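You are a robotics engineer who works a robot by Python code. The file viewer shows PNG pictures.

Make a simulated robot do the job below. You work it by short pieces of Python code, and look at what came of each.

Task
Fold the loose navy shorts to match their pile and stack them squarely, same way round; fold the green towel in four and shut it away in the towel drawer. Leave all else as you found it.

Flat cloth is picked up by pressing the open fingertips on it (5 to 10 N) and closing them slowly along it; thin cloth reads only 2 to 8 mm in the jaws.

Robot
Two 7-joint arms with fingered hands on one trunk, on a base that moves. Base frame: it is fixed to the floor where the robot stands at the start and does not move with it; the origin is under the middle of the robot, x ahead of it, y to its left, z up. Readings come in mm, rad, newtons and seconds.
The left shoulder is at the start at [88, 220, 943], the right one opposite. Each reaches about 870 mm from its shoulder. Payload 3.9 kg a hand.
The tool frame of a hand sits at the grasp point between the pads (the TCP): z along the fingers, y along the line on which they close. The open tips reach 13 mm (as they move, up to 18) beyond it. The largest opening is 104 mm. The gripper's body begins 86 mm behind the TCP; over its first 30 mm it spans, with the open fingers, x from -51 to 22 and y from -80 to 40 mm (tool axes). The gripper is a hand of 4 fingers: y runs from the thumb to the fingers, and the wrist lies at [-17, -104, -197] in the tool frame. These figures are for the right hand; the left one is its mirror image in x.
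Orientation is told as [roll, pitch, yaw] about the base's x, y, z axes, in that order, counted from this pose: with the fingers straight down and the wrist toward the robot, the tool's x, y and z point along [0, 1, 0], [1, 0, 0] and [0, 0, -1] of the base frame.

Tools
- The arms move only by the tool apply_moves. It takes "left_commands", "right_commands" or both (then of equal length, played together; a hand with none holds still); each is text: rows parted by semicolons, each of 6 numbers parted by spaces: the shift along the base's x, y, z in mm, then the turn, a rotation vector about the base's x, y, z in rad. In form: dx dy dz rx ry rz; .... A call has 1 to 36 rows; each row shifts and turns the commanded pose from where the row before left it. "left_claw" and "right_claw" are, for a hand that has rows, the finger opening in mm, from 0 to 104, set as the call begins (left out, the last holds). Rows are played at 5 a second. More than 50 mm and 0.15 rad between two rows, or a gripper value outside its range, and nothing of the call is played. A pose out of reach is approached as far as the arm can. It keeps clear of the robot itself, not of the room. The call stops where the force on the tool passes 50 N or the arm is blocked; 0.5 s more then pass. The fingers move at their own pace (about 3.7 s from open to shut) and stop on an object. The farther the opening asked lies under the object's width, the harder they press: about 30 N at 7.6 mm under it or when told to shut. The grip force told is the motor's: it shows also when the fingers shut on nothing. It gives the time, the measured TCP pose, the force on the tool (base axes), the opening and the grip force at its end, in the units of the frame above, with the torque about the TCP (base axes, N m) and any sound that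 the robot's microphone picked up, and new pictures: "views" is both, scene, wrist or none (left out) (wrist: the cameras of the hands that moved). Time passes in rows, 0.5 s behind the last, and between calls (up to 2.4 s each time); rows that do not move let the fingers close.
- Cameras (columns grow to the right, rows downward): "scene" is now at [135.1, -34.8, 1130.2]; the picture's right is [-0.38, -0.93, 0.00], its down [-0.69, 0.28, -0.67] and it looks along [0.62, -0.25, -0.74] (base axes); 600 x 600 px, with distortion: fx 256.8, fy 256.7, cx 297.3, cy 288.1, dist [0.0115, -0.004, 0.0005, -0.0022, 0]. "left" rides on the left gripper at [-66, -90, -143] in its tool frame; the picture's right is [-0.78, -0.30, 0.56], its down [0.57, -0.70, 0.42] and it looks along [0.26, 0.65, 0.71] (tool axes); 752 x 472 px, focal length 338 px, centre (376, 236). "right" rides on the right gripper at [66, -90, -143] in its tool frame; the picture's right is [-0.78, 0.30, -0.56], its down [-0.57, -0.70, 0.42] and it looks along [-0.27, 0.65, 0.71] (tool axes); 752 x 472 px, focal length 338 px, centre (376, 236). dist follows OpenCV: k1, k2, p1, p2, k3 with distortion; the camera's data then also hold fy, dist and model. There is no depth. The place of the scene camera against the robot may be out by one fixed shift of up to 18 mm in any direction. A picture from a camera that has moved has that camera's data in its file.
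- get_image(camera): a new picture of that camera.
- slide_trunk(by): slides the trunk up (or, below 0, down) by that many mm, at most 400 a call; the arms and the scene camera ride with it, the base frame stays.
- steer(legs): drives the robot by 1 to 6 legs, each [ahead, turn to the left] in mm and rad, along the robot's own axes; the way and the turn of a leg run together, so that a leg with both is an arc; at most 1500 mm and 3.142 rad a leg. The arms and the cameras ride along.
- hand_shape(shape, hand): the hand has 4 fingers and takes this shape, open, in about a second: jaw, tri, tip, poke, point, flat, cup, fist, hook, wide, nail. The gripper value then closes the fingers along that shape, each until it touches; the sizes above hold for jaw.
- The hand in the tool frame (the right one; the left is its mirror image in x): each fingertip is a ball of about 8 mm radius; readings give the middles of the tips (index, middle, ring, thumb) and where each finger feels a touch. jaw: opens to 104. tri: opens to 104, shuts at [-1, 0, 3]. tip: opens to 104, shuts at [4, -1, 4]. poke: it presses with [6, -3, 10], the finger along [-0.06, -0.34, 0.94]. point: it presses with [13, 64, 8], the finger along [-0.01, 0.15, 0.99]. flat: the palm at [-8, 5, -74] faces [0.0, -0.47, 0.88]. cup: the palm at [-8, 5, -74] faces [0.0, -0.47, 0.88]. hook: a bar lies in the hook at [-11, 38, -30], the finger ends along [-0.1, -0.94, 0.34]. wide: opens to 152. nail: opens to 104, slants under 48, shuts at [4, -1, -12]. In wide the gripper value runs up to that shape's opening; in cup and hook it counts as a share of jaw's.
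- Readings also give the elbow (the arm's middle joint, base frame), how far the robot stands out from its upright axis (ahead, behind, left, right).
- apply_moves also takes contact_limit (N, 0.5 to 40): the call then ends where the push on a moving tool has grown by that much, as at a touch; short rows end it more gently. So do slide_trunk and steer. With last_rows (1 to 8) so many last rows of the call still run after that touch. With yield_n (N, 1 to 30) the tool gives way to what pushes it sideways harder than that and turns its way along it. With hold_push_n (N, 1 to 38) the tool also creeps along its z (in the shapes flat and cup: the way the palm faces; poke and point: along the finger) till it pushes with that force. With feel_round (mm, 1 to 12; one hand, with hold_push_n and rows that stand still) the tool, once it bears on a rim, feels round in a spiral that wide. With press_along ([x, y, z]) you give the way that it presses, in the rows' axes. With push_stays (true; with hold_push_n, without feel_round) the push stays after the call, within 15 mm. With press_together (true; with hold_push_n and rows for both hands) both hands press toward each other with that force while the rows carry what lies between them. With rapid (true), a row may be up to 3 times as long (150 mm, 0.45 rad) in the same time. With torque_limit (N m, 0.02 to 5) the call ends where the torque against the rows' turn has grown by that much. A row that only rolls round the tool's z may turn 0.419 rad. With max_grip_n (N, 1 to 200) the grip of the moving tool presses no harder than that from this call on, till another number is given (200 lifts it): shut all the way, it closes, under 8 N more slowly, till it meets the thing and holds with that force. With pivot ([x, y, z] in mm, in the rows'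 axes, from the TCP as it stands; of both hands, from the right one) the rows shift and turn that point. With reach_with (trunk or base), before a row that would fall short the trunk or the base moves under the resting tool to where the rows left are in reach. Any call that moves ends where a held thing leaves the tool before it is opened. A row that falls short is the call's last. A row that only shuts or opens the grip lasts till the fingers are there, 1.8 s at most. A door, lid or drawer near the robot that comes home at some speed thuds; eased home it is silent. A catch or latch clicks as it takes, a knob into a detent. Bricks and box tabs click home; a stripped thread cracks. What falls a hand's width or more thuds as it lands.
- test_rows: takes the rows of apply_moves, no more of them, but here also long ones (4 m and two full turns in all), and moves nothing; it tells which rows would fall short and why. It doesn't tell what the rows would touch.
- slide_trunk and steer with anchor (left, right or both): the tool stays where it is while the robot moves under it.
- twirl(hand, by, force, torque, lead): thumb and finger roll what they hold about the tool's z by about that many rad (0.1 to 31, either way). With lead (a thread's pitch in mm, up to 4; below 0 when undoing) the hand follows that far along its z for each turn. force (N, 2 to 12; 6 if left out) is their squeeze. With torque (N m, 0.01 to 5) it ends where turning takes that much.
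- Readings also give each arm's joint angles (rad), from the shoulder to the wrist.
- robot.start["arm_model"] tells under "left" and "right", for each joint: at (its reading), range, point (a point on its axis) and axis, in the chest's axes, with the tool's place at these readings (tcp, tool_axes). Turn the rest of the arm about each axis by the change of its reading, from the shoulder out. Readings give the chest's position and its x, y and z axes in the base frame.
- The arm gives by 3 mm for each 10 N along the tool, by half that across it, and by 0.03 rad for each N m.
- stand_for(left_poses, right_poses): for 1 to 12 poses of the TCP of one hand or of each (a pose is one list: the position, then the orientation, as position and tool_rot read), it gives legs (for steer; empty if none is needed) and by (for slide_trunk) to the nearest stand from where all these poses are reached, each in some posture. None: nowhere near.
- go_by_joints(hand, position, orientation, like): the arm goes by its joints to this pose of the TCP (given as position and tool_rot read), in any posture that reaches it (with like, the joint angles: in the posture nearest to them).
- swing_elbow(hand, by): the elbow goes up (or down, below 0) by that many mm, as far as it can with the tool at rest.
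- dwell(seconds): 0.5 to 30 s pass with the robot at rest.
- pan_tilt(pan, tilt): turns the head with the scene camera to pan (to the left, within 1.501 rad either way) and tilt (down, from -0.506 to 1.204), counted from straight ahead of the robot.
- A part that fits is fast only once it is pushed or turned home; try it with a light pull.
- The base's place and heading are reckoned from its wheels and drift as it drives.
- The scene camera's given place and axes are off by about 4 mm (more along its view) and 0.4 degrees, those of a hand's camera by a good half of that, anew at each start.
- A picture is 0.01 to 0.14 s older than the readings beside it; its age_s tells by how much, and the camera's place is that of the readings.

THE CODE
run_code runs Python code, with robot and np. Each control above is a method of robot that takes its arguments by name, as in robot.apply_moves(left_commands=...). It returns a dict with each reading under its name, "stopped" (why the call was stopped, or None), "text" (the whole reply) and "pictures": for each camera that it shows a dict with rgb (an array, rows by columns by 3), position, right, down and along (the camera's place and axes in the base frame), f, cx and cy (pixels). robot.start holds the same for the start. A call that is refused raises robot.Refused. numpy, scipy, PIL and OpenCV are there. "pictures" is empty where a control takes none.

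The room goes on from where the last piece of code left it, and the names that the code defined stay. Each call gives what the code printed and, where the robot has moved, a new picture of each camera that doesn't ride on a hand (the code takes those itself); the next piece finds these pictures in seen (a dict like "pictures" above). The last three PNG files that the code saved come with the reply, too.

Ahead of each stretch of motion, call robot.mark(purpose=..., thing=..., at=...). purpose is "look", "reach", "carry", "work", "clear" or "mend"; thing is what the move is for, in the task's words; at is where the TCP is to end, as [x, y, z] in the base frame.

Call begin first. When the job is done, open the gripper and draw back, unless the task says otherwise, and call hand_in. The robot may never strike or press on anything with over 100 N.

Request:
begin()

```text
The code runs in /workdir/runs/start0.
time: 0.0
left_position: [569.3, 191.8, 885.2]
left_tool_rot: [0.0, 0.003, -0.003]
left_contact_force: [0.0, 0.0, 0.0]
left_moment: [0.0, 0.0, 0.0]
left_grip_width: 103.6
left_grasp_force: 0.1
left_shape: jaw
left_fingertips: [[-11.8, 59.5, 3.0], [11.2, 59.9, 4.2], [35.3, 59.8, 1.0], [0.2, -59.7, 0.5]]
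left_joint angles: [1.042, 1.251, -0.625, 2.152, 1.162, -1.566, 1.03]
left_elbow: [257.1, 456.1, 942.0]
right_position: [521.9, -309.1, 892.0]
right_tool_rot: [0.0, -0.005, 0.005]
right_contact_force: [0.0, 0.0, 0.0]
right_moment: [0.0, 0.0, 0.0]
right_grip_width: 103.7
right_grasp_force: 0.0
right_shape: jaw
right_fingertips: [[11.6, 59.2, 2.8], [-11.2, 59.8, 3.3], [-35.2, 59.9, -0.5], [0.3, -60.5, 1.3]]
right_joint angles: [0.534, 1.456, 0.012, 1.864, -1.772, 1.501, -2.707]
right_elbow: [164.9, -500.2, 933.2]
trunk travel left (down, up): [-386.0, 554.0]
robot x, y, heading: [1.0, 0.3, 0.005]
stands out: [650.0, 240.0, 530.0, 570.0]
chest position: [0.2, -0.1, 933.4]
chest axes: [[1.0, 0.0, -0.0002], [0.0, 1.0, 0.0], [0.0002, 0.0, 1.0]]
head pan, tilt: [-0.389, 0.836]
at 0 s; pictures: scene
```

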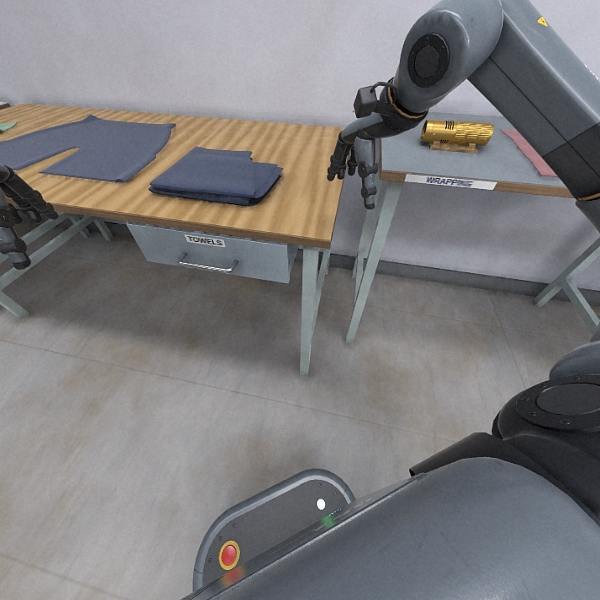

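```python
import numpy as np, cv2, json
from PIL import Image
print(robot.start.keys())
print({k:v for k,v in robot.start['pictures']['scene'].items() if k!='rgb'})
print(json.dumps(robot.start['arm_model'],default=lambda o:np.array(o).tolist()))
Image.fromarray(robot.start['pictures']['scene']['rgb']).resize((1200,1200),Image.LANCZOS).save('s0.png')
robot.mark(purpose="look",thing="table with shorts and towel",at=[569,192,885])
r=robot.pan_tilt(pan=0.4,tilt=0.6)
print(r['text'])
p=r['pictures']['scene']
print({k:v for k,v in p.items() if k!='rgb'})
Image.fromarray(p['rgb']).resize((1200,1200),Image.LANCZOS).save('s1.png')
```

```text
dict_keys(['stopped', 'text', 'time', 'left_position', 'left_tool_rot', 'left_contact_force', 'left_moment', 'left_grip_width', 'left_grasp_force', 'left_shape', 'left_fingertips', 'left_joint angles', 'left_elbow', 'right_position', 'right_tool_rot', 'right_contact_force', 'right_moment', 'right_grip_width', 'right_grasp_force', 'right_shape', 'right_fingertips', 'right_joint angles', 'right_elbow', 'trunk travel left (down, up)', 'robot x, y, heading', 'stands out', 'chest position', 'chest axes', 'head pan, tilt', 'pictures', 'arm_model'])
{'position': array([ 135.1,  -34.8, 1130.2]), 'right': array([-0.379 , -0.9254,  0.    ]), 'down': array([-0.6869,  0.2813, -0.6701]), 'along': array([ 0.6201, -0.254 , -0.7422]), 'f': 256.8, 'cx': 297.3, 'cy': 288.1, 'fy': 256.7, 'dist': array([ 0.0115, -0.004 ,  0.0005, -0.0022,  0.    ]), 'model': 'radial', 'age_s': 0.033}
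{"left": {"at": [1.04179, 1.25175, -0.62413, 2.15147, 1.16326, -1.56643, 1.02992], "range": [[-1.15192, 2.96706], [-0.40143, 2.56563], [-2.56563, 2.56563], [0.03491, 2.51327], [-2.86234, 2.86234], [-2.00713, 2.00713], [-3.00197, 3.00197]], "point": [[69.9, 153.6, 0.1], [87.6, 220.1, 9.8], [131.0, 295.1, 6.4], [256.9, 456.4, 8.6], [327.6, 376.7, 46.5], [465.3, 209.2, 148.9], [498.2, 209.0, 104.9]], "axis": [[0.0, -0.9554, -0.2955], [0.5046, -0.2551, 0.8248], [-0.5009, -0.8646, 0.039], [0.2758, -0.2022, -0.9397], [-0.4111, 0.8589, -0.3054], [-0.6884, -0.5121, -0.5136], [-0.5994, 0.0029, 0.8004]], "slides": [false, false, false, false, false, false, false], "tcp": [569.0, 191.9, -47.9], "tool_axes": [[0.0043, 1.0, -0.0004], [1.0, -0.0043, -0.003], [-0.003, -0.0004, -1.0]]}, "right": {"at": [0.5339, 1.45648, 0.01187, 1.86436, -1.77064, 1.50133, -2.70613], "range": [[-1.15192, 2.96706], [-0.40143, 2.56563], [-2.56563, 2.56563], [0.03491, 2.51327], [-2.86234, 2.86234], [-2.00713, 2.00713], [-3.00197, 3.00197]], "point": [[69.9, -153.5, 0.1], [80.3, -222.2, 2.8], [98.1, -306.9, -2.4], [165.0, -500.2, 0.1], [261.1, -480.5, 56.4], [416.1, -326.3, 154.9], [449.4, -326.1, 111.2]], "axis": [[0.0, -0.9553, 0.2956], [-0.8607, -0.1504, -0.4863], [0.2049, -0.9769, -0.0605], [-0.4762, -0.1535, 0.8658], [0.7592, 0.425, 0.4929], [-0.3403, 0.9048, -0.256], [0.6062, 0.0029, -0.7953]], "slides": [false, false, false, false, false, false, false], "tcp": [521.5, -309.0, -41.1], "tool_axes": [[-0.0053, 1.0, -0.0004], [1.0, 0.0053, 0.0055], [0.0056, -0.0003, -1.0]]}}
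time: 1.5
left_position: [569.3, 191.8, 885.2]
left_tool_rot: [0.0, 0.003, -0.003]
left_contact_force: [-0.1, 0.0, 0.0]
left_moment: [0.01, -0.01, 0.0]
left_grip_width: 103.6
left_grasp_force: 0.1
left_shape: jaw
left_fingertips: [[-11.8, 59.5, 3.0], [11.2, 59.9, 4.2], [35.3, 59.8, 1.0], [0.2, -59.7, 0.5]]
left_joint angles: [1.042, 1.251, -0.625, 2.152, 1.162, -1.566, 1.03]
left_elbow: [257.1, 456.1, 942.0]
right_position: [521.9, -309.1, 891.9]
right_tool_rot: [0.0, -0.005, 0.005]
right_contact_force: [-0.1, 0.0, 0.0]
right_moment: [0.0, -0.02, -0.01]
right_grip_width: 103.7
right_grasp_force: 0.1
right_shape: jaw
right_fingertips: [[11.6, 59.2, 2.8], [-11.2, 59.8, 3.3], [-35.2, 59.9, -0.5], [0.3, -60.5, 1.3]]
right_joint angles: [0.534, 1.456, 0.012, 1.864, -1.772, 1.501, -2.707]
right_elbow: [164.9, -500.2, 933.2]
trunk travel left (down, up): [-386.0, 554.0]
robot x, y, heading: [1.0, 0.3, 0.005]
stands out: [650.0, 240.0, 530.0, 570.0]
chest position: [0.2, -0.1, 933.4]
chest axes: [[1.0, 0.0, -0.0002], [0.0, 1.0, 0.0], [0.0002, 0.0, 1.0]]
head pan, tilt: [0.4, 0.6]
{'position': array([ 146.2,   40.6, 1153.3]), 'right': array([ 3.894e-01, -9.211e-01, -1.000e-04]), 'down': array([-0.5211, -0.2202, -0.8246]), 'along': array([ 0.7595,  0.3212, -0.5657]), 'f': 256.8, 'cx': 297.3, 'cy': 288.1, 'fy': 256.7, 'dist': array([ 0.0115, -0.004 ,  0.0005, -0.0022,  0.    ]), 'model': 'radial', 'age_s': 0.036}
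at 2 s; pictures: scene, s0.png, s1.png
```

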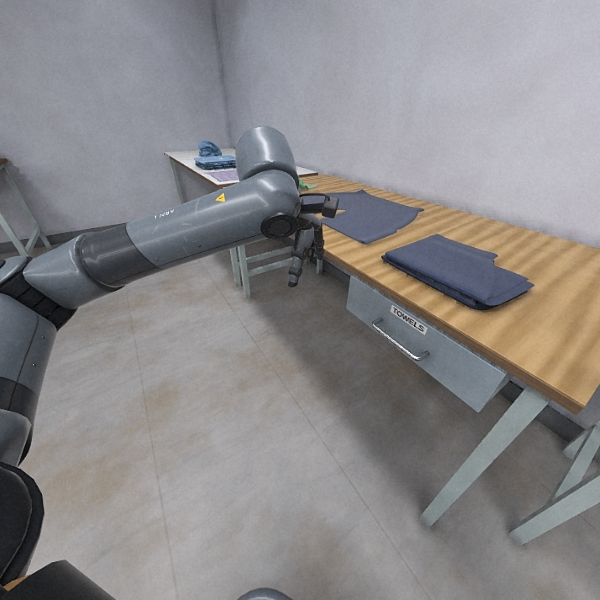

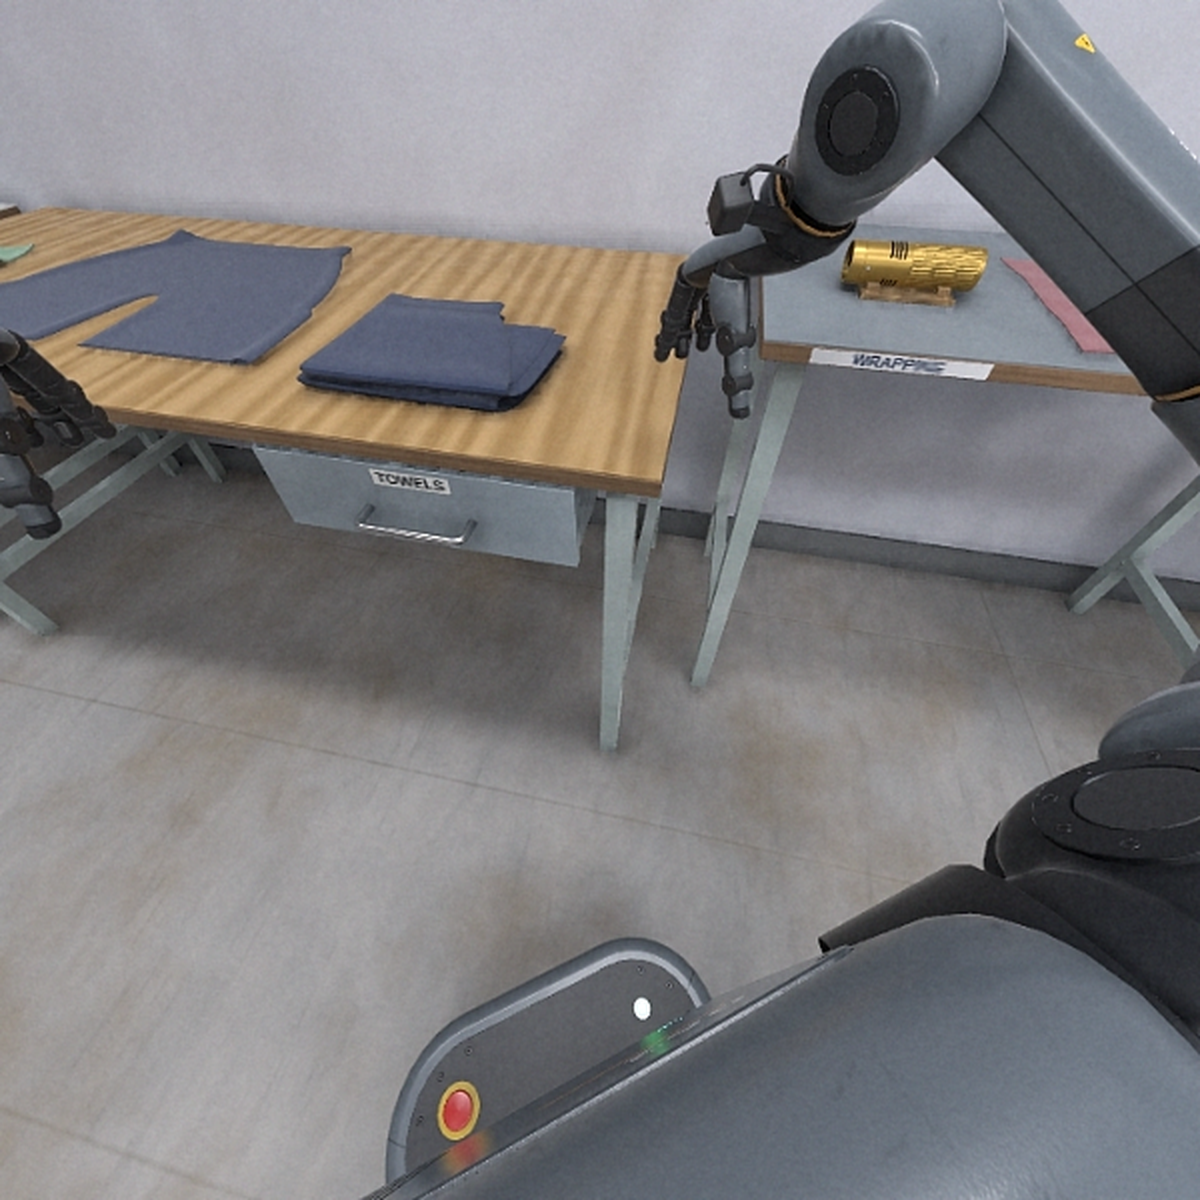

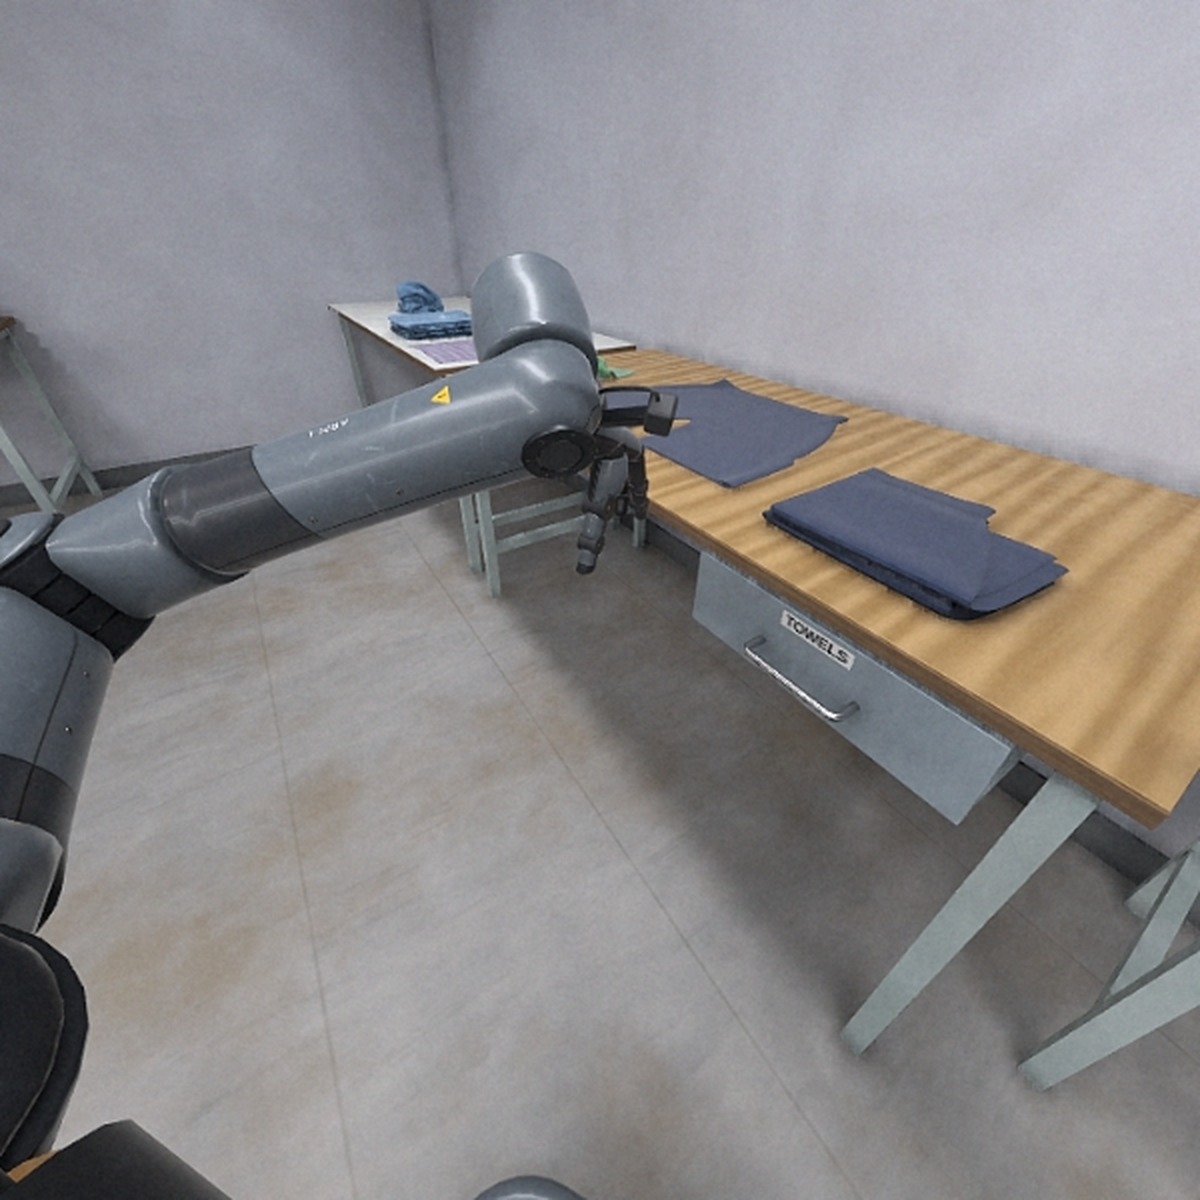

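```python
S0=robot.start['pictures']['scene']; S1=p
def ray(p,u,v):
    if 'dist' in p and p.get('dist') is not None:
        K=np.array([[p['f'],0,p['cx']],[0,p.get('fy',p['f']),p['cy']],[0,0,1]])
        x,y=cv2.undistortPoints(np.array([[[u,v]]],float),K,np.array(p['dist'],float))[0,0]
    else:
        x=(u-p['cx'])/p['f']; y=(v-p['cy'])/p['f']
    d=np.array(p['right'])*x+np.array(p['down'])*y+np.array(p['along'])
    return np.array(p['position'],float),d/np.linalg.norm(d)
def hit(p,u,v,z):
    o,d=ray(p,u,v); return o+d*(z-o[2])/d[2]
def proj(p,P):
    P=np.atleast_2d(np.array(P,float))-np.array(p['position'])
    X=P@np.array(p['right']);Y=P@np.array(p['down']);Z=P@np.array(p['along'])
    x=X/Z;y=Y/Z
    if 'dist' in p and p.get('dist') is not None:
        k1,k2,p1,p2,k3=p['dist']; r2=x*x+y*y; g=1+k1*r2+k2*r2*r2+k3*r2**3
        x,y=x*g+2*p1*x*y+p2*(r2+2*x*x), y*g+p1*(r2+2*y*y)+2*p2*x*y
    out=np.stack([x*p['f']+p['cx'],y*p.get('fy',p['f'])+p['cy']],-1)
    out[Z<=0]=-1e4
    return out
def tri(*obs):
    A=np.zeros((3,3));b=np.zeros(3);R=[]
    for p,u,v in obs:
        o,d=ray(p,u,v);M=np.eye(3)-np.outer(d,d);A+=M;b+=M@o;R.append((o,M))
    X=np.linalg.solve(A,b);return X,[np.linalg.norm(M@(X-o)) for o,M in R]
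np.set_printoptions(precision=1,suppress=True,linewidth=160)
print('leg',hit(S0,304,376,0),hit(S1,427,526,0))
print('corner',tri((S0,330,242),(S1,585,407)))
for z in (700,720,740,760,780):
    print(z,hit(S0,330,242,z),hit(S1,585,407,z),hit(S0,60,205,z),hit(S0,343,128,z),hit(S0,20,104,z), hit(S0,311,248,z-25))
L=robot.get_image(camera='left'); R=robot.get_image(camera='right')
print(L.keys())
Lp=L['pictures']['left'];Rp=R['pictures']['right']
print({k:v for k,v in Lp.items() if k!='rgb'})
Image.fromarray(Lp['rgb']).save('l.png');Image.fromarray(Rp['rgb']).save('r.png')
```

```text
leg [ 571.8 -246.8    0. ] [ 560.9 -260.5    0. ]
corner (array([ 486.3, -248.2,  816.4]), [np.float64(0.2123113808155739), np.float64(0.21231138081557174)])
700 [ 616.1 -327.1  700. ] [ 604.1 -348.2  700. ] [1102.7  372.9  700. ] [1431.1 -820.6  700. ] [2570.5  820.6  700. ] [ 640.  -282.8  675. ]
720 [ 593.7 -313.5  720. ] [ 583.9 -331.1  720. ] [1057.7  354.   720. ] [1370.9 -784.1  720. ] [2457.2  780.8  720. ] [ 617.9 -271.9  695. ]
740 [ 571.3 -299.9  740. ] [ 563.7 -313.9  740. ] [1012.7  335.   740. ] [1310.6 -747.5  740. ] [2344.  741.  740.] [ 595.7 -261.   715. ]
760 [ 549.  -286.3  760. ] [ 543.5 -296.8  760. ] [967.8 316.1 760. ] [1250.4 -711.   760. ] [2230.8  701.3  760. ] [ 573.5 -250.1  735. ]
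780 [ 526.6 -272.7  780. ] [ 523.3 -279.6  780. ] [922.8 297.1 780. ] [1190.1 -674.5  780. ] [2117.6  661.5  780. ] [ 551.3 -239.2  755. ]
dict_keys(['stopped', 'text', 'taken', 'pictures'])
{'position': array([ 479.2,  125.5, 1029.1]), 'right': array([-0.3, -0.8, -0.6]), 'down': array([-0.7,  0.6, -0.4]), 'along': array([ 0.6,  0.3, -0.7]), 'f': 337.6, 'cx': 376.0, 'cy': 236.0, 'age_s': 0.041}
at 2 s; pictures: l.png, r.png
```

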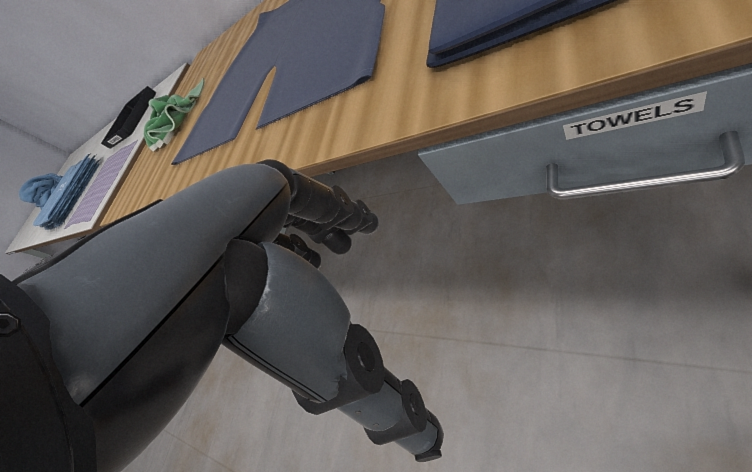

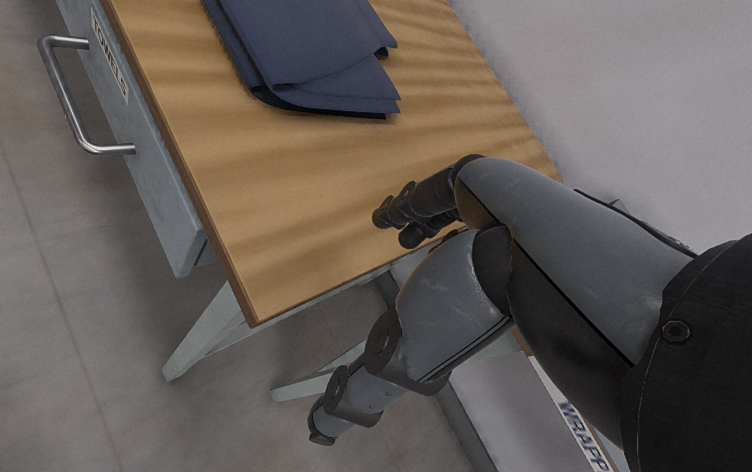

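```python
L0,R0=Lp,Rp
def crop(p,box,s,name):
    im=Image.fromarray(p['rgb']).crop(box); im=im.resize((int(im.width*s),int(im.height*s)),Image.LANCZOS); im.save(name); return im
print('corner',tri((S0,330,241),(S1,585,406),(R0,258,321)))
print('handleL',tri((S0,185,254),(S1,381,319),(R0,88,43),(L0,551,168)))
print('handleR',tri((S0,236,261),(S1,428,353),(R0,134,149),(L0,728,136)))
print('drawer BR',tri((S0,289,283),(S1,480,412),(R0,178,278)))
print('drawer BL',tri((S0,147,260),(S1,346,309),(L0,457,204)))
print('shorts hem',tri((S0,39,172),(L0,257,128)))
print('shorts hem2',tri((S0,128,181),(S1,366,244),(L0,372,79)))
print('crotch',tri((S0,80,147),(S1,345,210),(L0,276,66)))
crop(L0,(100,0,420,200),4,'l.png');crop(S0,(0,90,300,230),4,'s0.png');crop(R0,(180,0,440,140),4,'r.png')
```

```text
corner (array([ 523.1, -275. ,  784. ]), [np.float64(3.9849622886218725), np.float64(2.669104855342984), np.float64(1.4457037301919125)])
handleL (array([722.8,  33.3, 686.6]), [np.float64(8.065238997358167), np.float64(3.409721692978518), np.float64(7.0759954122776945), np.float64(8.169936552177052)])
handleR (array([643. , -82.8, 688.3]), [np.float64(8.19258332013699), np.float64(1.285173002245068), np.float64(7.007348452416092), np.float64(6.499196859176683)])
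drawer BR (array([ 576.5, -196.4,  629.1]), [np.float64(4.480035791888207), np.float64(3.0671294383046175), np.float64(1.5153826392702718)])
drawer BL (array([761.6, 137.8, 668.1]), [np.float64(3.3574487629661225), np.float64(6.0532698963463965), np.float64(4.090636357272838)])
shorts hem (array([790.1, 236.1, 907.2]), [np.float64(0.8591542301501158), np.float64(0.85915423014999)])
shorts hem2 (array([892.4, 124.8, 819.5]), [np.float64(7.455914674979216), np.float64(4.2258295584509025), np.float64(6.996742690673418)])
crotch (array([1138.1,  250. ,  834.5]), [np.float64(7.875016776775875), np.float64(8.578729704390128), np.float64(10.70082956288494)])
at 2 s; pictures: l.png, s0.png, r.png
```

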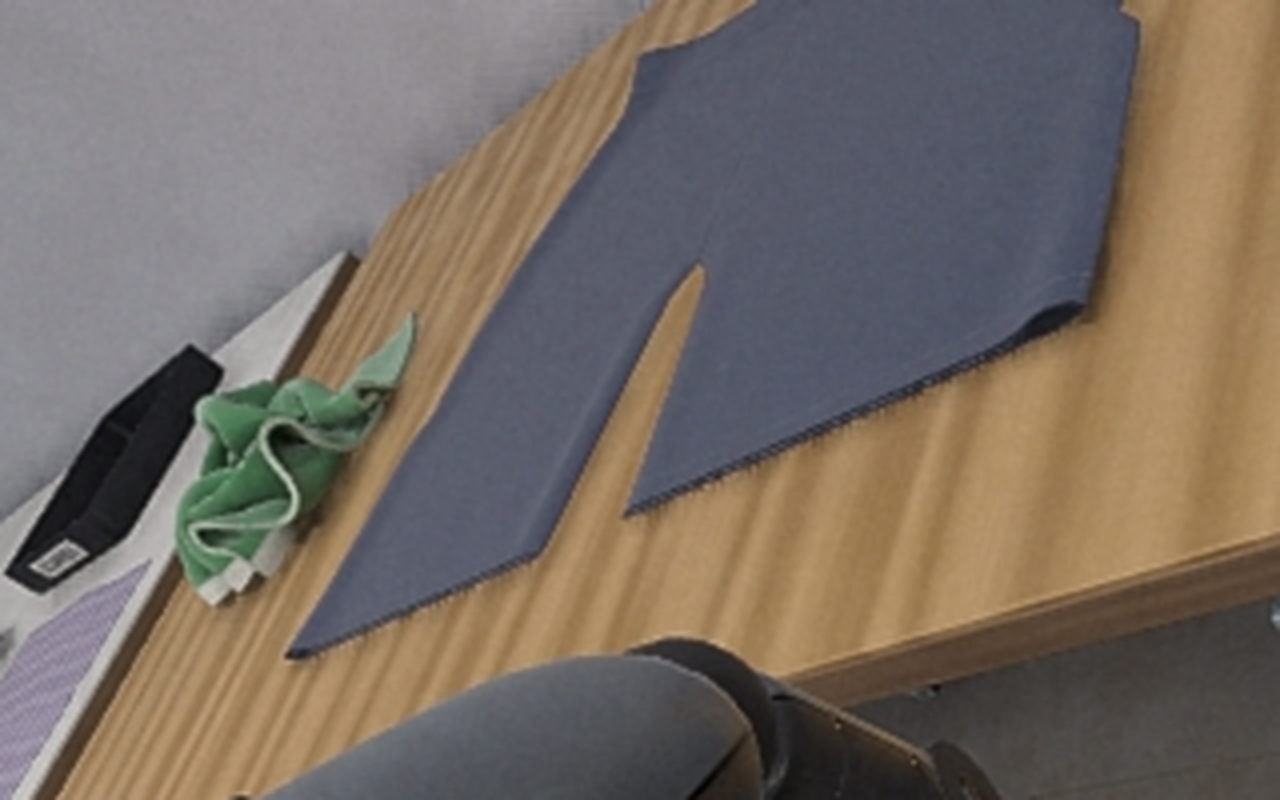

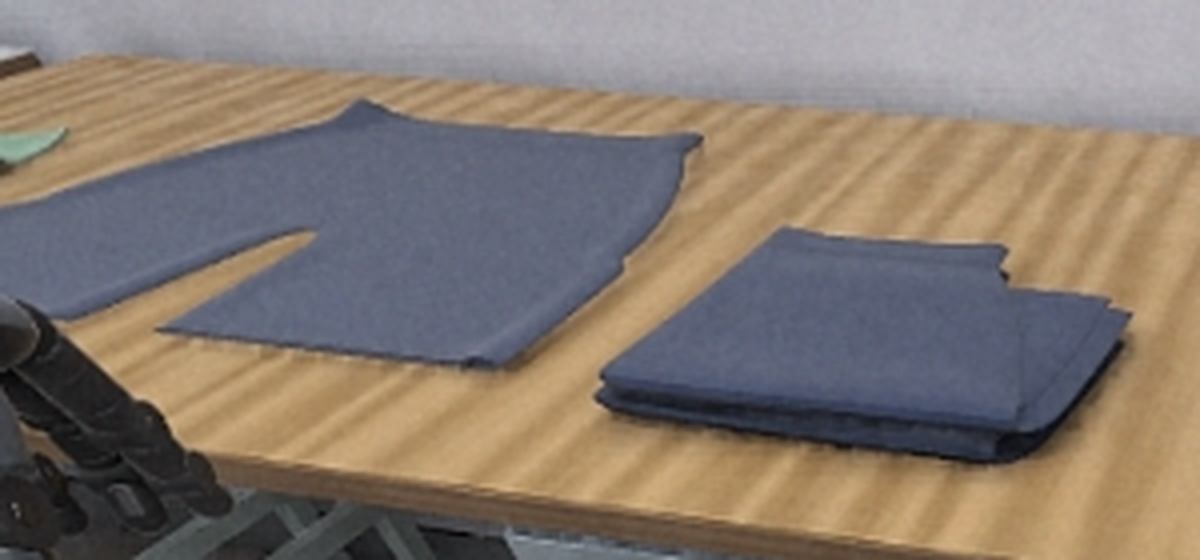

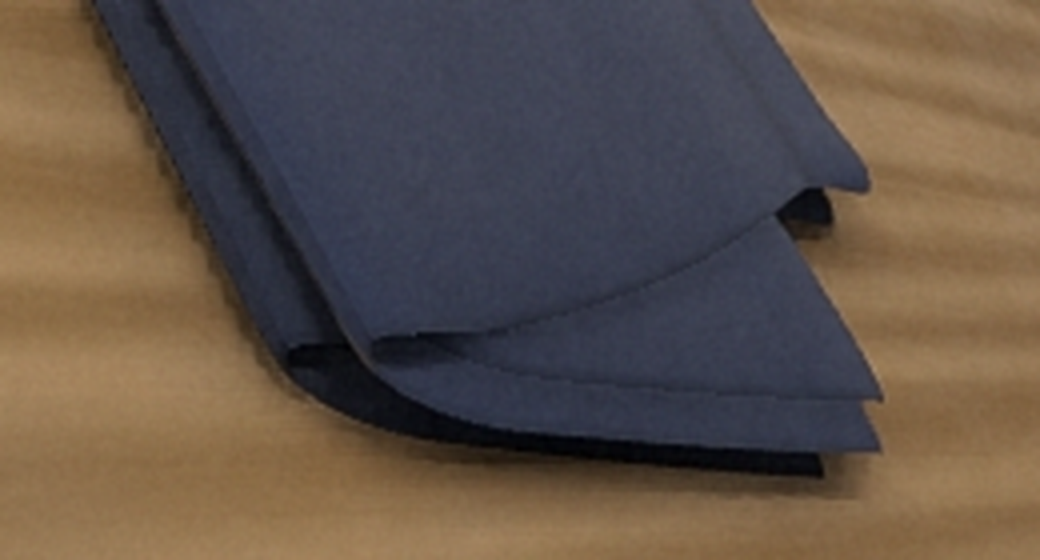

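```python
ZT=785.
for nm,pp,pts in (('S0',S0,[(330,241),(60,204),(343,128),(25,104)]),('S1',S1,[(585,406),(326,251),(599,247),(318,174)]),('L0',L0,[(750,39),(300,169),(200,50)]),('R0',R0,[(258,321),(121,0)])):
    print(nm,[hit(pp,u,v,ZT)[:2] for u,v in pts])
def rect(p,O,ang,u0,u1,v0,v1,z,s=1.0,grid=100,name=None):
    # top view: up = +u (depth), left = +v
    U=np.array([np.cos(ang),np.sin(ang),0]);V=np.array([-np.sin(ang),np.cos(ang),0])
    us=np.arange(u1,u0,-1/s);vs=np.arange(v1,v0,-1/s)
    uu,vv=np.meshgrid(us,vs,indexing='ij')
    P=np.array([O[0],O[1],z])+uu[...,None]*U+vv[...,None]*V
    q=proj(p,P.reshape(-1,3)).reshape(*uu.shape,2).astype(np.float32)
    im=cv2.remap(np.ascontiguousarray(p['rgb']),q[...,0],q[...,1],cv2.INTER_CUBIC)
    if grid:
        ov=im.copy()
        for u in np.arange(np.ceil(u0/grid)*grid,u1,grid):
            y=int(round((u1-u)*s));cv2.line(ov,(0,y),(im.shape[1],y),(255,255,255),1)
        for v in np.arange(np.ceil(v0/grid)*grid,v1,grid):
            x=int(round((v1-v)*s));cv2.line(ov,(x,0),(x,im.shape[0]),(255,255,255),1)
        im=cv2.addWeighted(im,0.75,ov,0.25,0)
        for u in np.arange(np.ceil(u0/grid)*grid,u1,grid):
            cv2.putText(im,str(int(u)),(2,int((u1-u)*s)-2),0,0.45,(255,255,0),1)
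        for v in np.arange(np.ceil(v0/grid)*grid,v1,grid):
            cv2.putText(im,str(int(v)),(int((v1-v)*s)+2,12),0,0.45,(255,255,0),1)
    if name: Image.fromarray(im).save(name)
    return im
O=np.array([523.,-275.]);ANG=-0.60
rect(S0,O,ANG,-150,900,-100,1900,ZT,0.7,name='a.png');rect(L0,O,ANG,-150,900,-100,1900,ZT,0.7,name='b.png');rect(S1,O,ANG,-150,900,-100,1900,ZT,0.7,name='c.png');
```

```text
S0 [array([ 524.1, -270.9]), array([917.1, 293.3]), array([1175.1, -665.3]), array([2079.9,  628.7])]
S1 [array([ 520.3, -276.1]), array([870.8, 246.8]), array([1250.8, -575.5]), array([2032.6,  676.1])]
L0 [array([641.2, -84.4]), array([890.1, 280. ]), array([1976.7,  562.7])]
R0 [array([ 522.5, -276.3]), array([705., -25.])]
at 2 s; pictures: a.png, b.png, c.png
```

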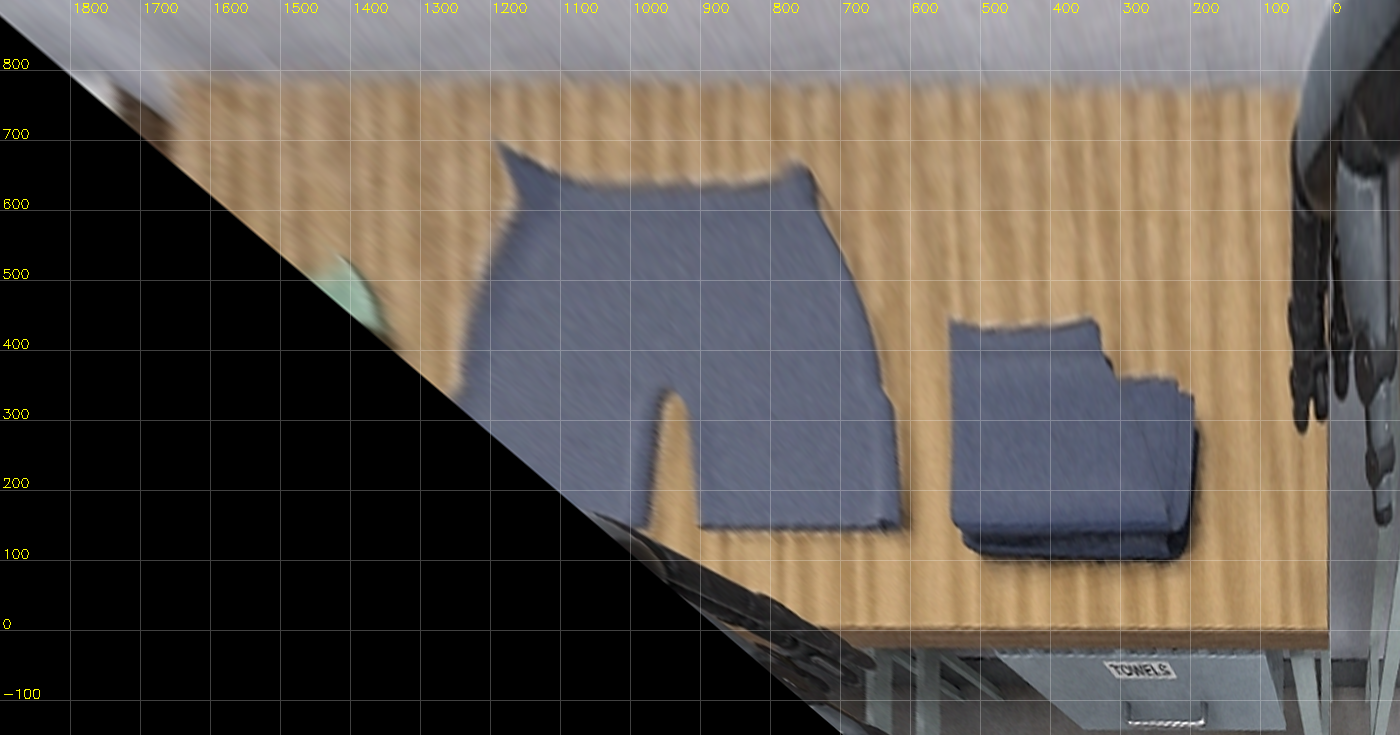

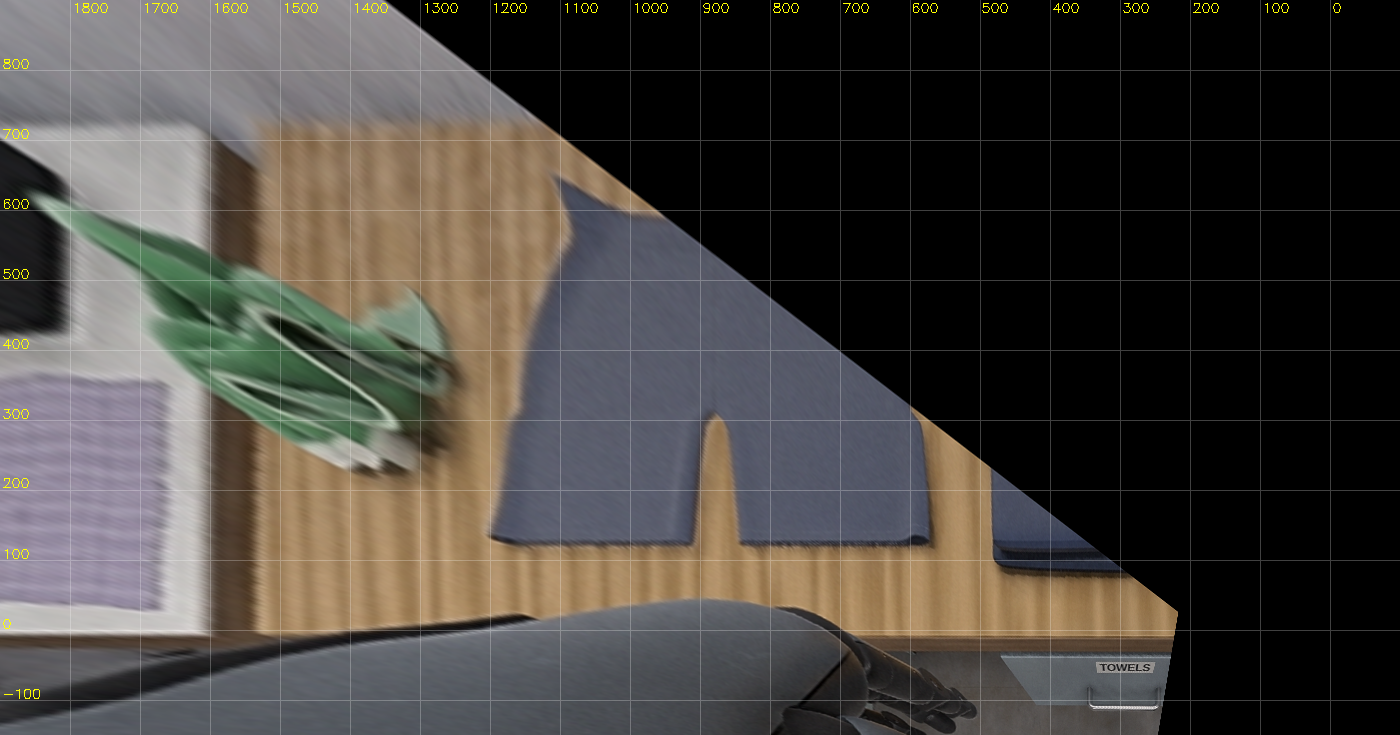

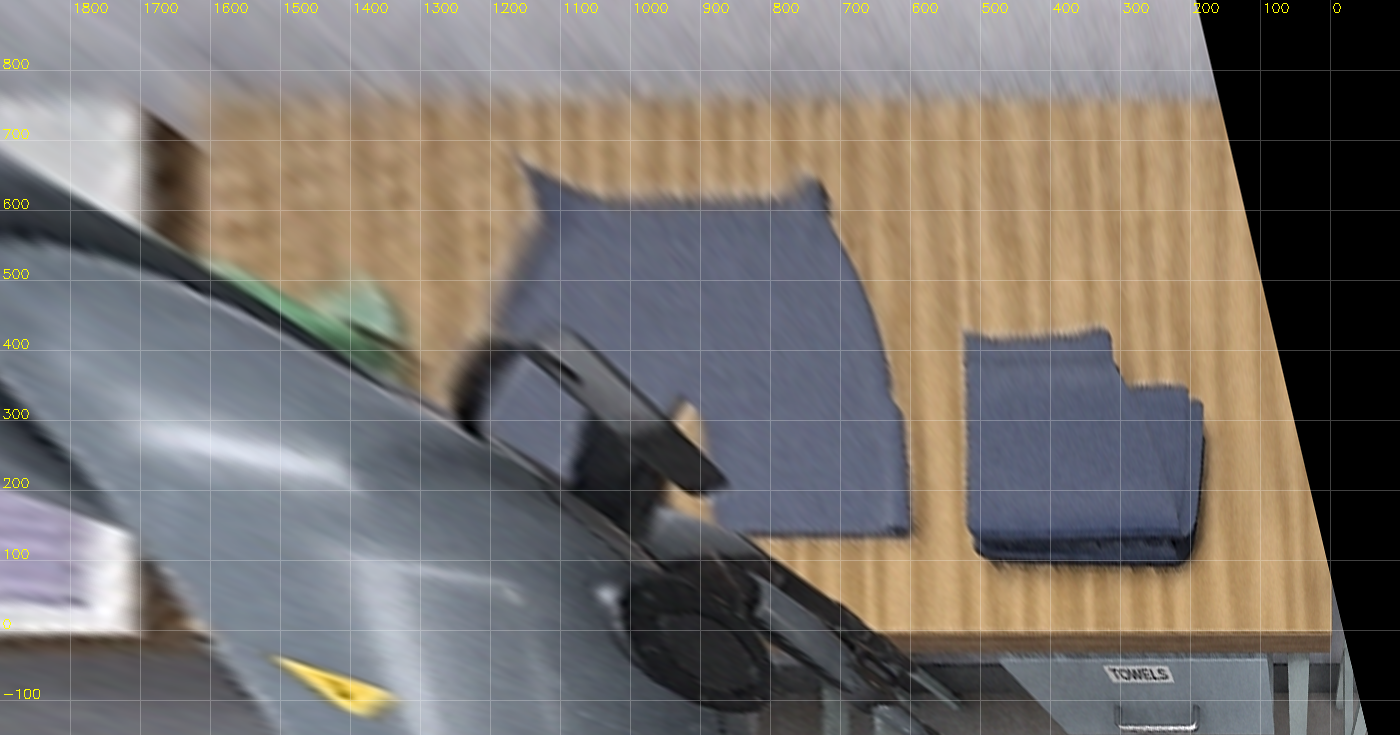

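```python
from scipy.spatial.transform import Rotation as Rot
from scipy.optimize import least_squares
AM=robot.start['arm_model']
R0T=np.array([[0,1,0],[1,0,0],[0,0,-1.]]).T
def rotv(v): return Rot.from_rotvec(v).as_matrix()
def Rz(a): return rotv([0,0,a])
def rpy2R(r): return Rot.from_euler('xyz',r).as_matrix()@R0T
def R2rpy(R): return Rot.from_matrix(R@R0T.T).as_euler('xyz')
def rod(a,t):
    K=np.array([[0,-a[2],a[1]],[a[2],0,-a[0]],[-a[1],a[0],0]]);return np.eye(3)+np.sin(t)*K+(1-np.cos(t))*K@K
MOD={}
for h in('left','right'):
    m=AM[h];ax=np.array(m['axis'],float);ax/=np.linalg.norm(ax,axis=1)[:,None]
    MOD[h]=(np.array(m['at']),np.array(m['point'],float),ax,np.array(m['tcp'],float),np.array(m['tool_axes'],float).T,np.array(m['range']))
def fk(h,q):
    at,pt,ax,tcp,TA,_=MOD[h];R=np.eye(3);t=np.zeros(3);pts=[]
    for i in range(7):
        pts.append(R@pt[i]+t);Ri=rod(ax[i],q[i]-at[i]);t=t+R@(pt[i]-Ri@pt[i]);R=R@Ri
    return R@tcp+t,R@TA,np.array(pts)
def ik(h,P,R,q0,w=0.5):
    rg=MOD[h][5]
    def f(q):
        p,r,_=fk(h,q);return np.r_[p-P,200*Rot.from_matrix(r@R.T).as_rotvec(),w*(q-q0)]
    s=least_squares(f,np.clip(q0,rg[:,0]+.04,rg[:,1]-.04),bounds=(rg[:,0]+.03,rg[:,1]-.03),max_nfev=60)
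    return s.x,np.linalg.norm(s.fun[:6])
for h in('left','right'):
    q=MOD[h][0].copy();best=0
    for e in np.linspace(0.035,2.5,20):
        q[3]=e;_,_,pts=fk(h,q);print(round(e,2),round(np.linalg.norm(pts[5]-pts[1])),end='; ')
    print()
for z in (200,250,300,350): print(z,hit(S0,310,470,z),hit(S0,352,495,z),hit(S0,195,570,z),hit(S0,215,520,z),hit(S1,265,589,z))
U=np.array([np.cos(ANG),np.sin(ANG),0]);V=np.array([-np.sin(ANG),np.cos(ANG),0])
def W(u,v,z): return np.array([O[0],O[1],0])+u*U+v*V+np.array([0,0,z])
def T(P): d=np.array(P)-np.array([O[0],O[1],0]);return np.array([d@U,d@V,d[2]])
print(T([0,0,0]), T(hit(S0,304,376,0)),T(hit(S1,247,297,0)),T(hit(S1,320,273,0)),T(hit(S1,238,285,0)))
print('handle',T([722.8,33.3,686.6]),T([643,-82.8,688.3]),T([576.5,-196.4,629]),T([761.6,137.8,668]))
```

```text
0.04 635; 0.16 640; 0.29 643; 0.42 642; 0.55 639; 0.68 634; 0.81 626; 0.94 615; 1.07 602; 1.2 586; 1.33 568; 1.46 547; 1.59 524; 1.72 499; 1.85 472; 1.98 443; 2.11 413; 2.24 380; 2.37 346; 2.5 311; 
0.04 633; 0.16 631; 0.29 627; 0.42 620; 0.55 610; 0.68 598; 0.81 583; 0.94 566; 1.07 547; 1.2 525; 1.33 501; 1.46 475; 1.59 447; 1.72 418; 1.85 386; 1.98 353; 2.11 319; 2.24 283; 2.37 247; 2.5 210; 
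200 [ 224.7 -113.2  200. ] [ 127.2 -199.2  200. ] [149.5 226.8 200. ] [221.9 166.  200. ] [213.6 151.9 200. ]
250 [ 219.9 -109.   250. ] [ 127.6 -190.4  250. ] [148.7 212.7 250. ] [217.3 155.2 250. ] [210.1 146.1 250. ]
300 [ 215.1 -104.7  300. ] [ 128.  -181.5  300. ] [147.9 198.7 300. ] [212.6 144.4 300. ] [206.6 140.2 300. ]
350 [ 210.3 -100.5  350. ] [ 128.5 -172.7  350. ] [147.1 184.6 350. ] [207.9 133.6 350. ] [203.  134.4 350. ]
[-586.9  -68.3    0. ] [24.4 50.8  0. ] [  35.6 1567.7    0. ] [ 710.3 1551.1    0. ] [  40.6 1758.2    0. ]
handle [ -9.2 367.3 686.6] [ -9.5 226.4 688.3] [ -0.2  95.1 629. ] [-36.2 475.4 668. ]
at 2 s; pictures: none, as the robot has not moved
```

```python
import time
state=r
def rows_str(rows): return '; '.join(' '.join('%.4f'%x for x in rw) for rw in rows)
def torows(P0,R0,poses):
    rows=[]
    for P,R in poses:
        rows.append(np.r_[np.array(P)-P0,Rot.from_matrix(R@R0.T).as_rotvec()]);P0=np.array(P,float);R0=R
    return rows
def cur(h): return np.array(state[h+'_position'],float),rpy2R(state[h+'_tool_rot'])
def Rt(yaw=0,roll=0,pitch=0): # table-frame orientation (deg): yaw about z, then roll about u, pitch about v
    return rotv([0,np.radians(pitch),0])@rotv([np.radians(roll),0,0])@Rz(np.radians(yaw))@R0T
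def virt(stance,poses):
    ub,vb,hd,dz=stance;Rb=Rz(-np.radians(hd))
    return [(Rb@(np.array(P,float)-[ub,vb,0])-[0,0,dz],Rb@R) for P,R in poses]
def vtest(stance,Lp,Rp):
    kw={}
    if Lp: kw['left_commands']=rows_str(torows(*cur('left'),virt(stance,Lp)))
    if Rp: kw['right_commands']=rows_str(torows(*cur('right'),virt(stance,Rp)))
    return robot.test_rows(**kw)
def arc(u,v0,v1,h,y0,y1,n=8):
    out=[([u,v0,860],Rt(y0))]
    for t in np.linspace(0,1,n+1):
        out.append(([u,v0+(v1-v0)*(0.5*t+0.5*(1-np.cos(np.pi*t))/2),795+h*np.sin(np.pi*t)],Rt(y0+(y1-y0)*t)))
    return out
t0=time.time()
x=vtest((-190,810,-10,240),arc(555,1070,700,110,0,-30),arc(170,1160,610,150,60,0));print(x['text'],time.time()-t0)
x=vtest((-190,960,10,240),arc(170,1160,610,150,0,-60),arc(555,1070,700,110,30,0));print(x['text'],time.time()-t0)
print(x.keys())
```

```text
right hand would fall short: row 1, 2, 3 (row 1: the arm would meet the robot's body; short by 30.0 mm and 0.052 rad; another posture of the arm reaches the last pose; with reach_with the robot looks for a place from which the rows are in reach)
left fingertips at the last pose, as now bent (base frame): [[804.0, -10.0, 552.0], [813.0, 11.0, 551.0], [821.0, 34.0, 555.0], [696.0, 42.0, 554.0]]
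right fingertips at the last pose, as now bent (base frame): [[445.0, -112.0, 552.0], [450.0, -135.0, 551.0], [453.0, -159.0, 555.0], [330.0, -145.0, 554.0]] 0.32764506340026855
left hand would fall short: row 10 (row 10: the arm would meet the robot's body; short by 46.0 mm and 0.087 rad; no clear posture reaches the last pose from here; it does with the tool turned by [-0.489, -0.175, 0.0] rad about the base axes; with reach_with the robot looks for a place from which the rows are in reach)
right hand would fall short: row 2 (row 2: joint 7 at its end (1 is at the shoulder); short by 40.0 mm and 0.0 rad; another posture of the arm reaches the last pose; with reach_with the robot looks for a place from which the rows are in reach)
left fingertips at the last pose, as now bent (base frame): [[303.0, -467.0, 552.0], [325.0, -460.0, 551.0], [347.0, -452.0, 555.0], [273.0, -351.0, 554.0]]
right fingertips at the last pose, as now bent (base frame): [[749.0, -383.0, 552.0], [746.0, -406.0, 551.0], [740.0, -430.0, 555.0], [629.0, -375.0, 554.0]] 1.0517964363098145
dict_keys(['stopped', 'text', 'left hand would fall short', 'right hand would fall short', 'left fingertips at the last pose, as now bent (base frame)', 'right fingertips at the last pose, as now bent (base frame)', 'pictures'])
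at 2 s; pictures: scene
```

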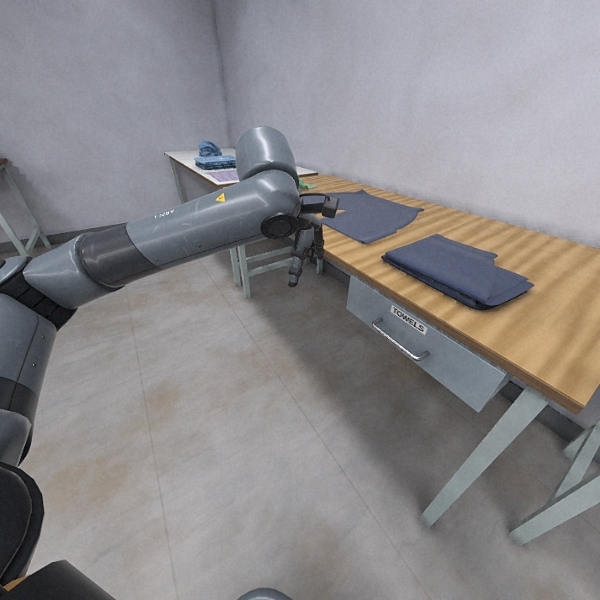

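```python
def short(x): return {h:x.get(h+' hand would fall short') for h in('left','right') if x.get(h+' hand would fall short')}
x=vtest((0,0,0,0),[([550,0,900],Rt(0))],[([550,0,900],Rt(0))]);print(x['text'])
x=vtest((0,0,0,0),[([650,-100,900],Rt(0))],[([450,150,900],Rt(0))]);print(x['text'])
import itertools
for ub,vb,hd,dz,yl,yr in itertools.product((-200,),(810,850),(-15,0),(200,280),(0,),(45,90)):
    x=vtest((ub,vb,hd,dz),arc(555,1070,700,110,yl,-30),arc(170,1160,610,150,yr,0))
    print((ub,vb,hd,dz,yl,yr),{k:str(v)[:110] for k,v in short(x).items()})
```

```text
left hand would fall short: row 1 (row 1: the arm would meet the other arm; short by 37.0 mm and 0.0 rad; another posture of the arm reaches the last pose; with reach_with the robot looks for a place from which the rows are in reach)
right hand would fall short: row 1 (row 1: the arm would meet the other arm; short by 69.0 mm and 0.0 rad; another posture of the arm reaches the last pose; with reach_with the robot looks for a place from which the rows are in reach)
left fingertips at the last pose, as now bent (base frame): [[609.0, -12.0, 897.0], [610.0, 11.0, 896.0], [610.0, 35.0, 900.0], [490.0, 0.0, 899.0]]
right fingertips at the last pose, as now bent (base frame): [[609.0, 12.0, 897.0], [610.0, -11.0, 896.0], [609.0, -35.0, 900.0], [490.0, 0.0, 899.0]]
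left hand would fall short: row 1 (row 1: the arm would meet the other arm; short by 82.0 mm and 0.0 rad; another posture of the arm reaches the last pose; with reach_with the robot looks for a place from which the rows are in reach)
right hand would fall short: row 1 (row 1: the arm would meet the other arm; short by 173.0 mm and 0.0 rad; the last pose is in reach with the trunk moved by 50.0 mm; with reach_with the robot looks for a place from which the rows are in reach)
left fingertips at the last pose, as now bent (base frame): [[709.0, -112.0, 897.0], [710.0, -89.0, 896.0], [710.0, -65.0, 900.0], [590.0, -100.0, 899.0]]
right fingertips at the last pose, as now bent (base frame): [[509.0, 162.0, 897.0], [510.0, 139.0, 896.0], [509.0, 115.0, 900.0], [390.0, 150.0, 899.0]]
(-200, 810, -15, 200, 0, 45) {'right': "row 1, 2, 3 (row 1: the arm would meet the robot's body; short by 72.0 mm and 0.105 rad; another posture of th"}
(-200, 810, -15, 200, 0, 90) {'right': 'row 1, 2, 3, 4 (row 1: joint 7 at its end (1 is at the shoulder); short by 133.0 mm and 0.297 rad; another pos'}
(-200, 810, -15, 280, 0, 45) {'right': "row 1, 2, 3, 4 (row 1: the arm would meet the robot's body; short by 81.0 mm and 0.105 rad; another posture of"}
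(-200, 810, -15, 280, 0, 90) {'right': 'row 1, 2, 3, 4 (row 1: joint 7 at its end (1 is at the shoulder); short by 142.0 mm and 0.297 rad; another pos'}
(-200, 810, 0, 200, 0, 45) {'left': 'row 10 (row 10: the arm is stretched; short by 33.0 mm and 0.035 rad; the last pose is in reach with the trunk', 'right': 'row 9, 10 (row 9: joint 4 at its end (1 is at the shoulder); short by 67.0 mm and 0.087 rad; another posture o'}
(-200, 810, 0, 200, 0, 90) {'left': 'row 10 (row 10: the arm is stretched; short by 33.0 mm and 0.035 rad; the last pose is in reach with the trunk', 'right': 'row 1, 2, 3, 9, 10 (row 1: joint 7 at its end (1 is at the shoulder); short by 92.0 mm and 0.209 rad; another '}
(-200, 810, 0, 280, 0, 45) {'left': 'row 9, 10 (row 9: the arm is stretched; short by 20.0 mm and 0.017 rad; the last pose is in reach with the tru', 'right': "row 2 (row 2: the arm would meet the robot's body; short by 23.0 mm and 0.0 rad; another posture of the arm re"}
(-200, 810, 0, 280, 0, 90) {'left': 'row 9, 10 (row 9: the arm is stretched; short by 24.0 mm and 0.035 rad; the last pose is in reach with the tru', 'right': 'row 1, 2, 3 (row 1: joint 7 at its end (1 is at the shoulder); short by 96.0 mm and 0.209 rad; another posture'}
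(-200, 850, -15, 200, 0, 45) {'right': "row 1, 2, 3 (row 1: the arm would meet the robot's body; short by 25.0 mm and 0.035 rad; another posture of th"}
(-200, 850, -15, 200, 0, 90) {'right': 'row 1, 2, 3 (row 1: joint 7 at its end (1 is at the shoulder); short by 122.0 mm and 0.297 rad; another postur'}
(-200, 850, -15, 280, 0, 45) {'right': "row 1, 2, 3 (row 1: the arm would meet the robot's body; short by 36.0 mm and 0.052 rad; another posture of th"}
(-200, 850, -15, 280, 0, 90) {'right': 'row 1, 2, 3 (row 1: joint 7 at its end (1 is at the shoulder); short by 134.0 mm and 0.297 rad; another postur'}
(-200, 850, 0, 200, 0, 45) {'left': 'row 9, 10 (row 9: the arm is stretched; short by 18.0 mm and 0.017 rad; no clear posture reaches the last pose', 'right': 'row 8, 9, 10 (row 8: joint 4 at its end (1 is at the shoulder); short by 38.0 mm and 0.035 rad; another postur'}
(-200, 850, 0, 200, 0, 90) {'left': 'row 9, 10 (row 9: the arm is stretched; short by 18.0 mm and 0.017 rad; no clear posture reaches the last pose', 'right': 'row 1, 2, 3, 8, 9, 10 (row 1: joint 7 at its end (1 is at the shoulder); short by 83.0 mm and 0.192 rad; anoth'}
(-200, 850, 0, 280, 0, 45) {'left': 'row 9, 10 (row 9: the arm is stretched; short by 54.0 mm and 0.07 rad; no clear posture reaches the last pose '}
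(-200, 850, 0, 280, 0, 90) {'left': 'row 9, 10 (row 9: the arm is stretched; short by 54.0 mm and 0.07 rad; no clear posture reaches the last pose ', 'right': 'row 1, 2, 3 (row 1: joint 7 at its end (1 is at the shoulder); short by 85.0 mm and 0.192 rad; another posture'}
at 2 s; pictures: scene
```

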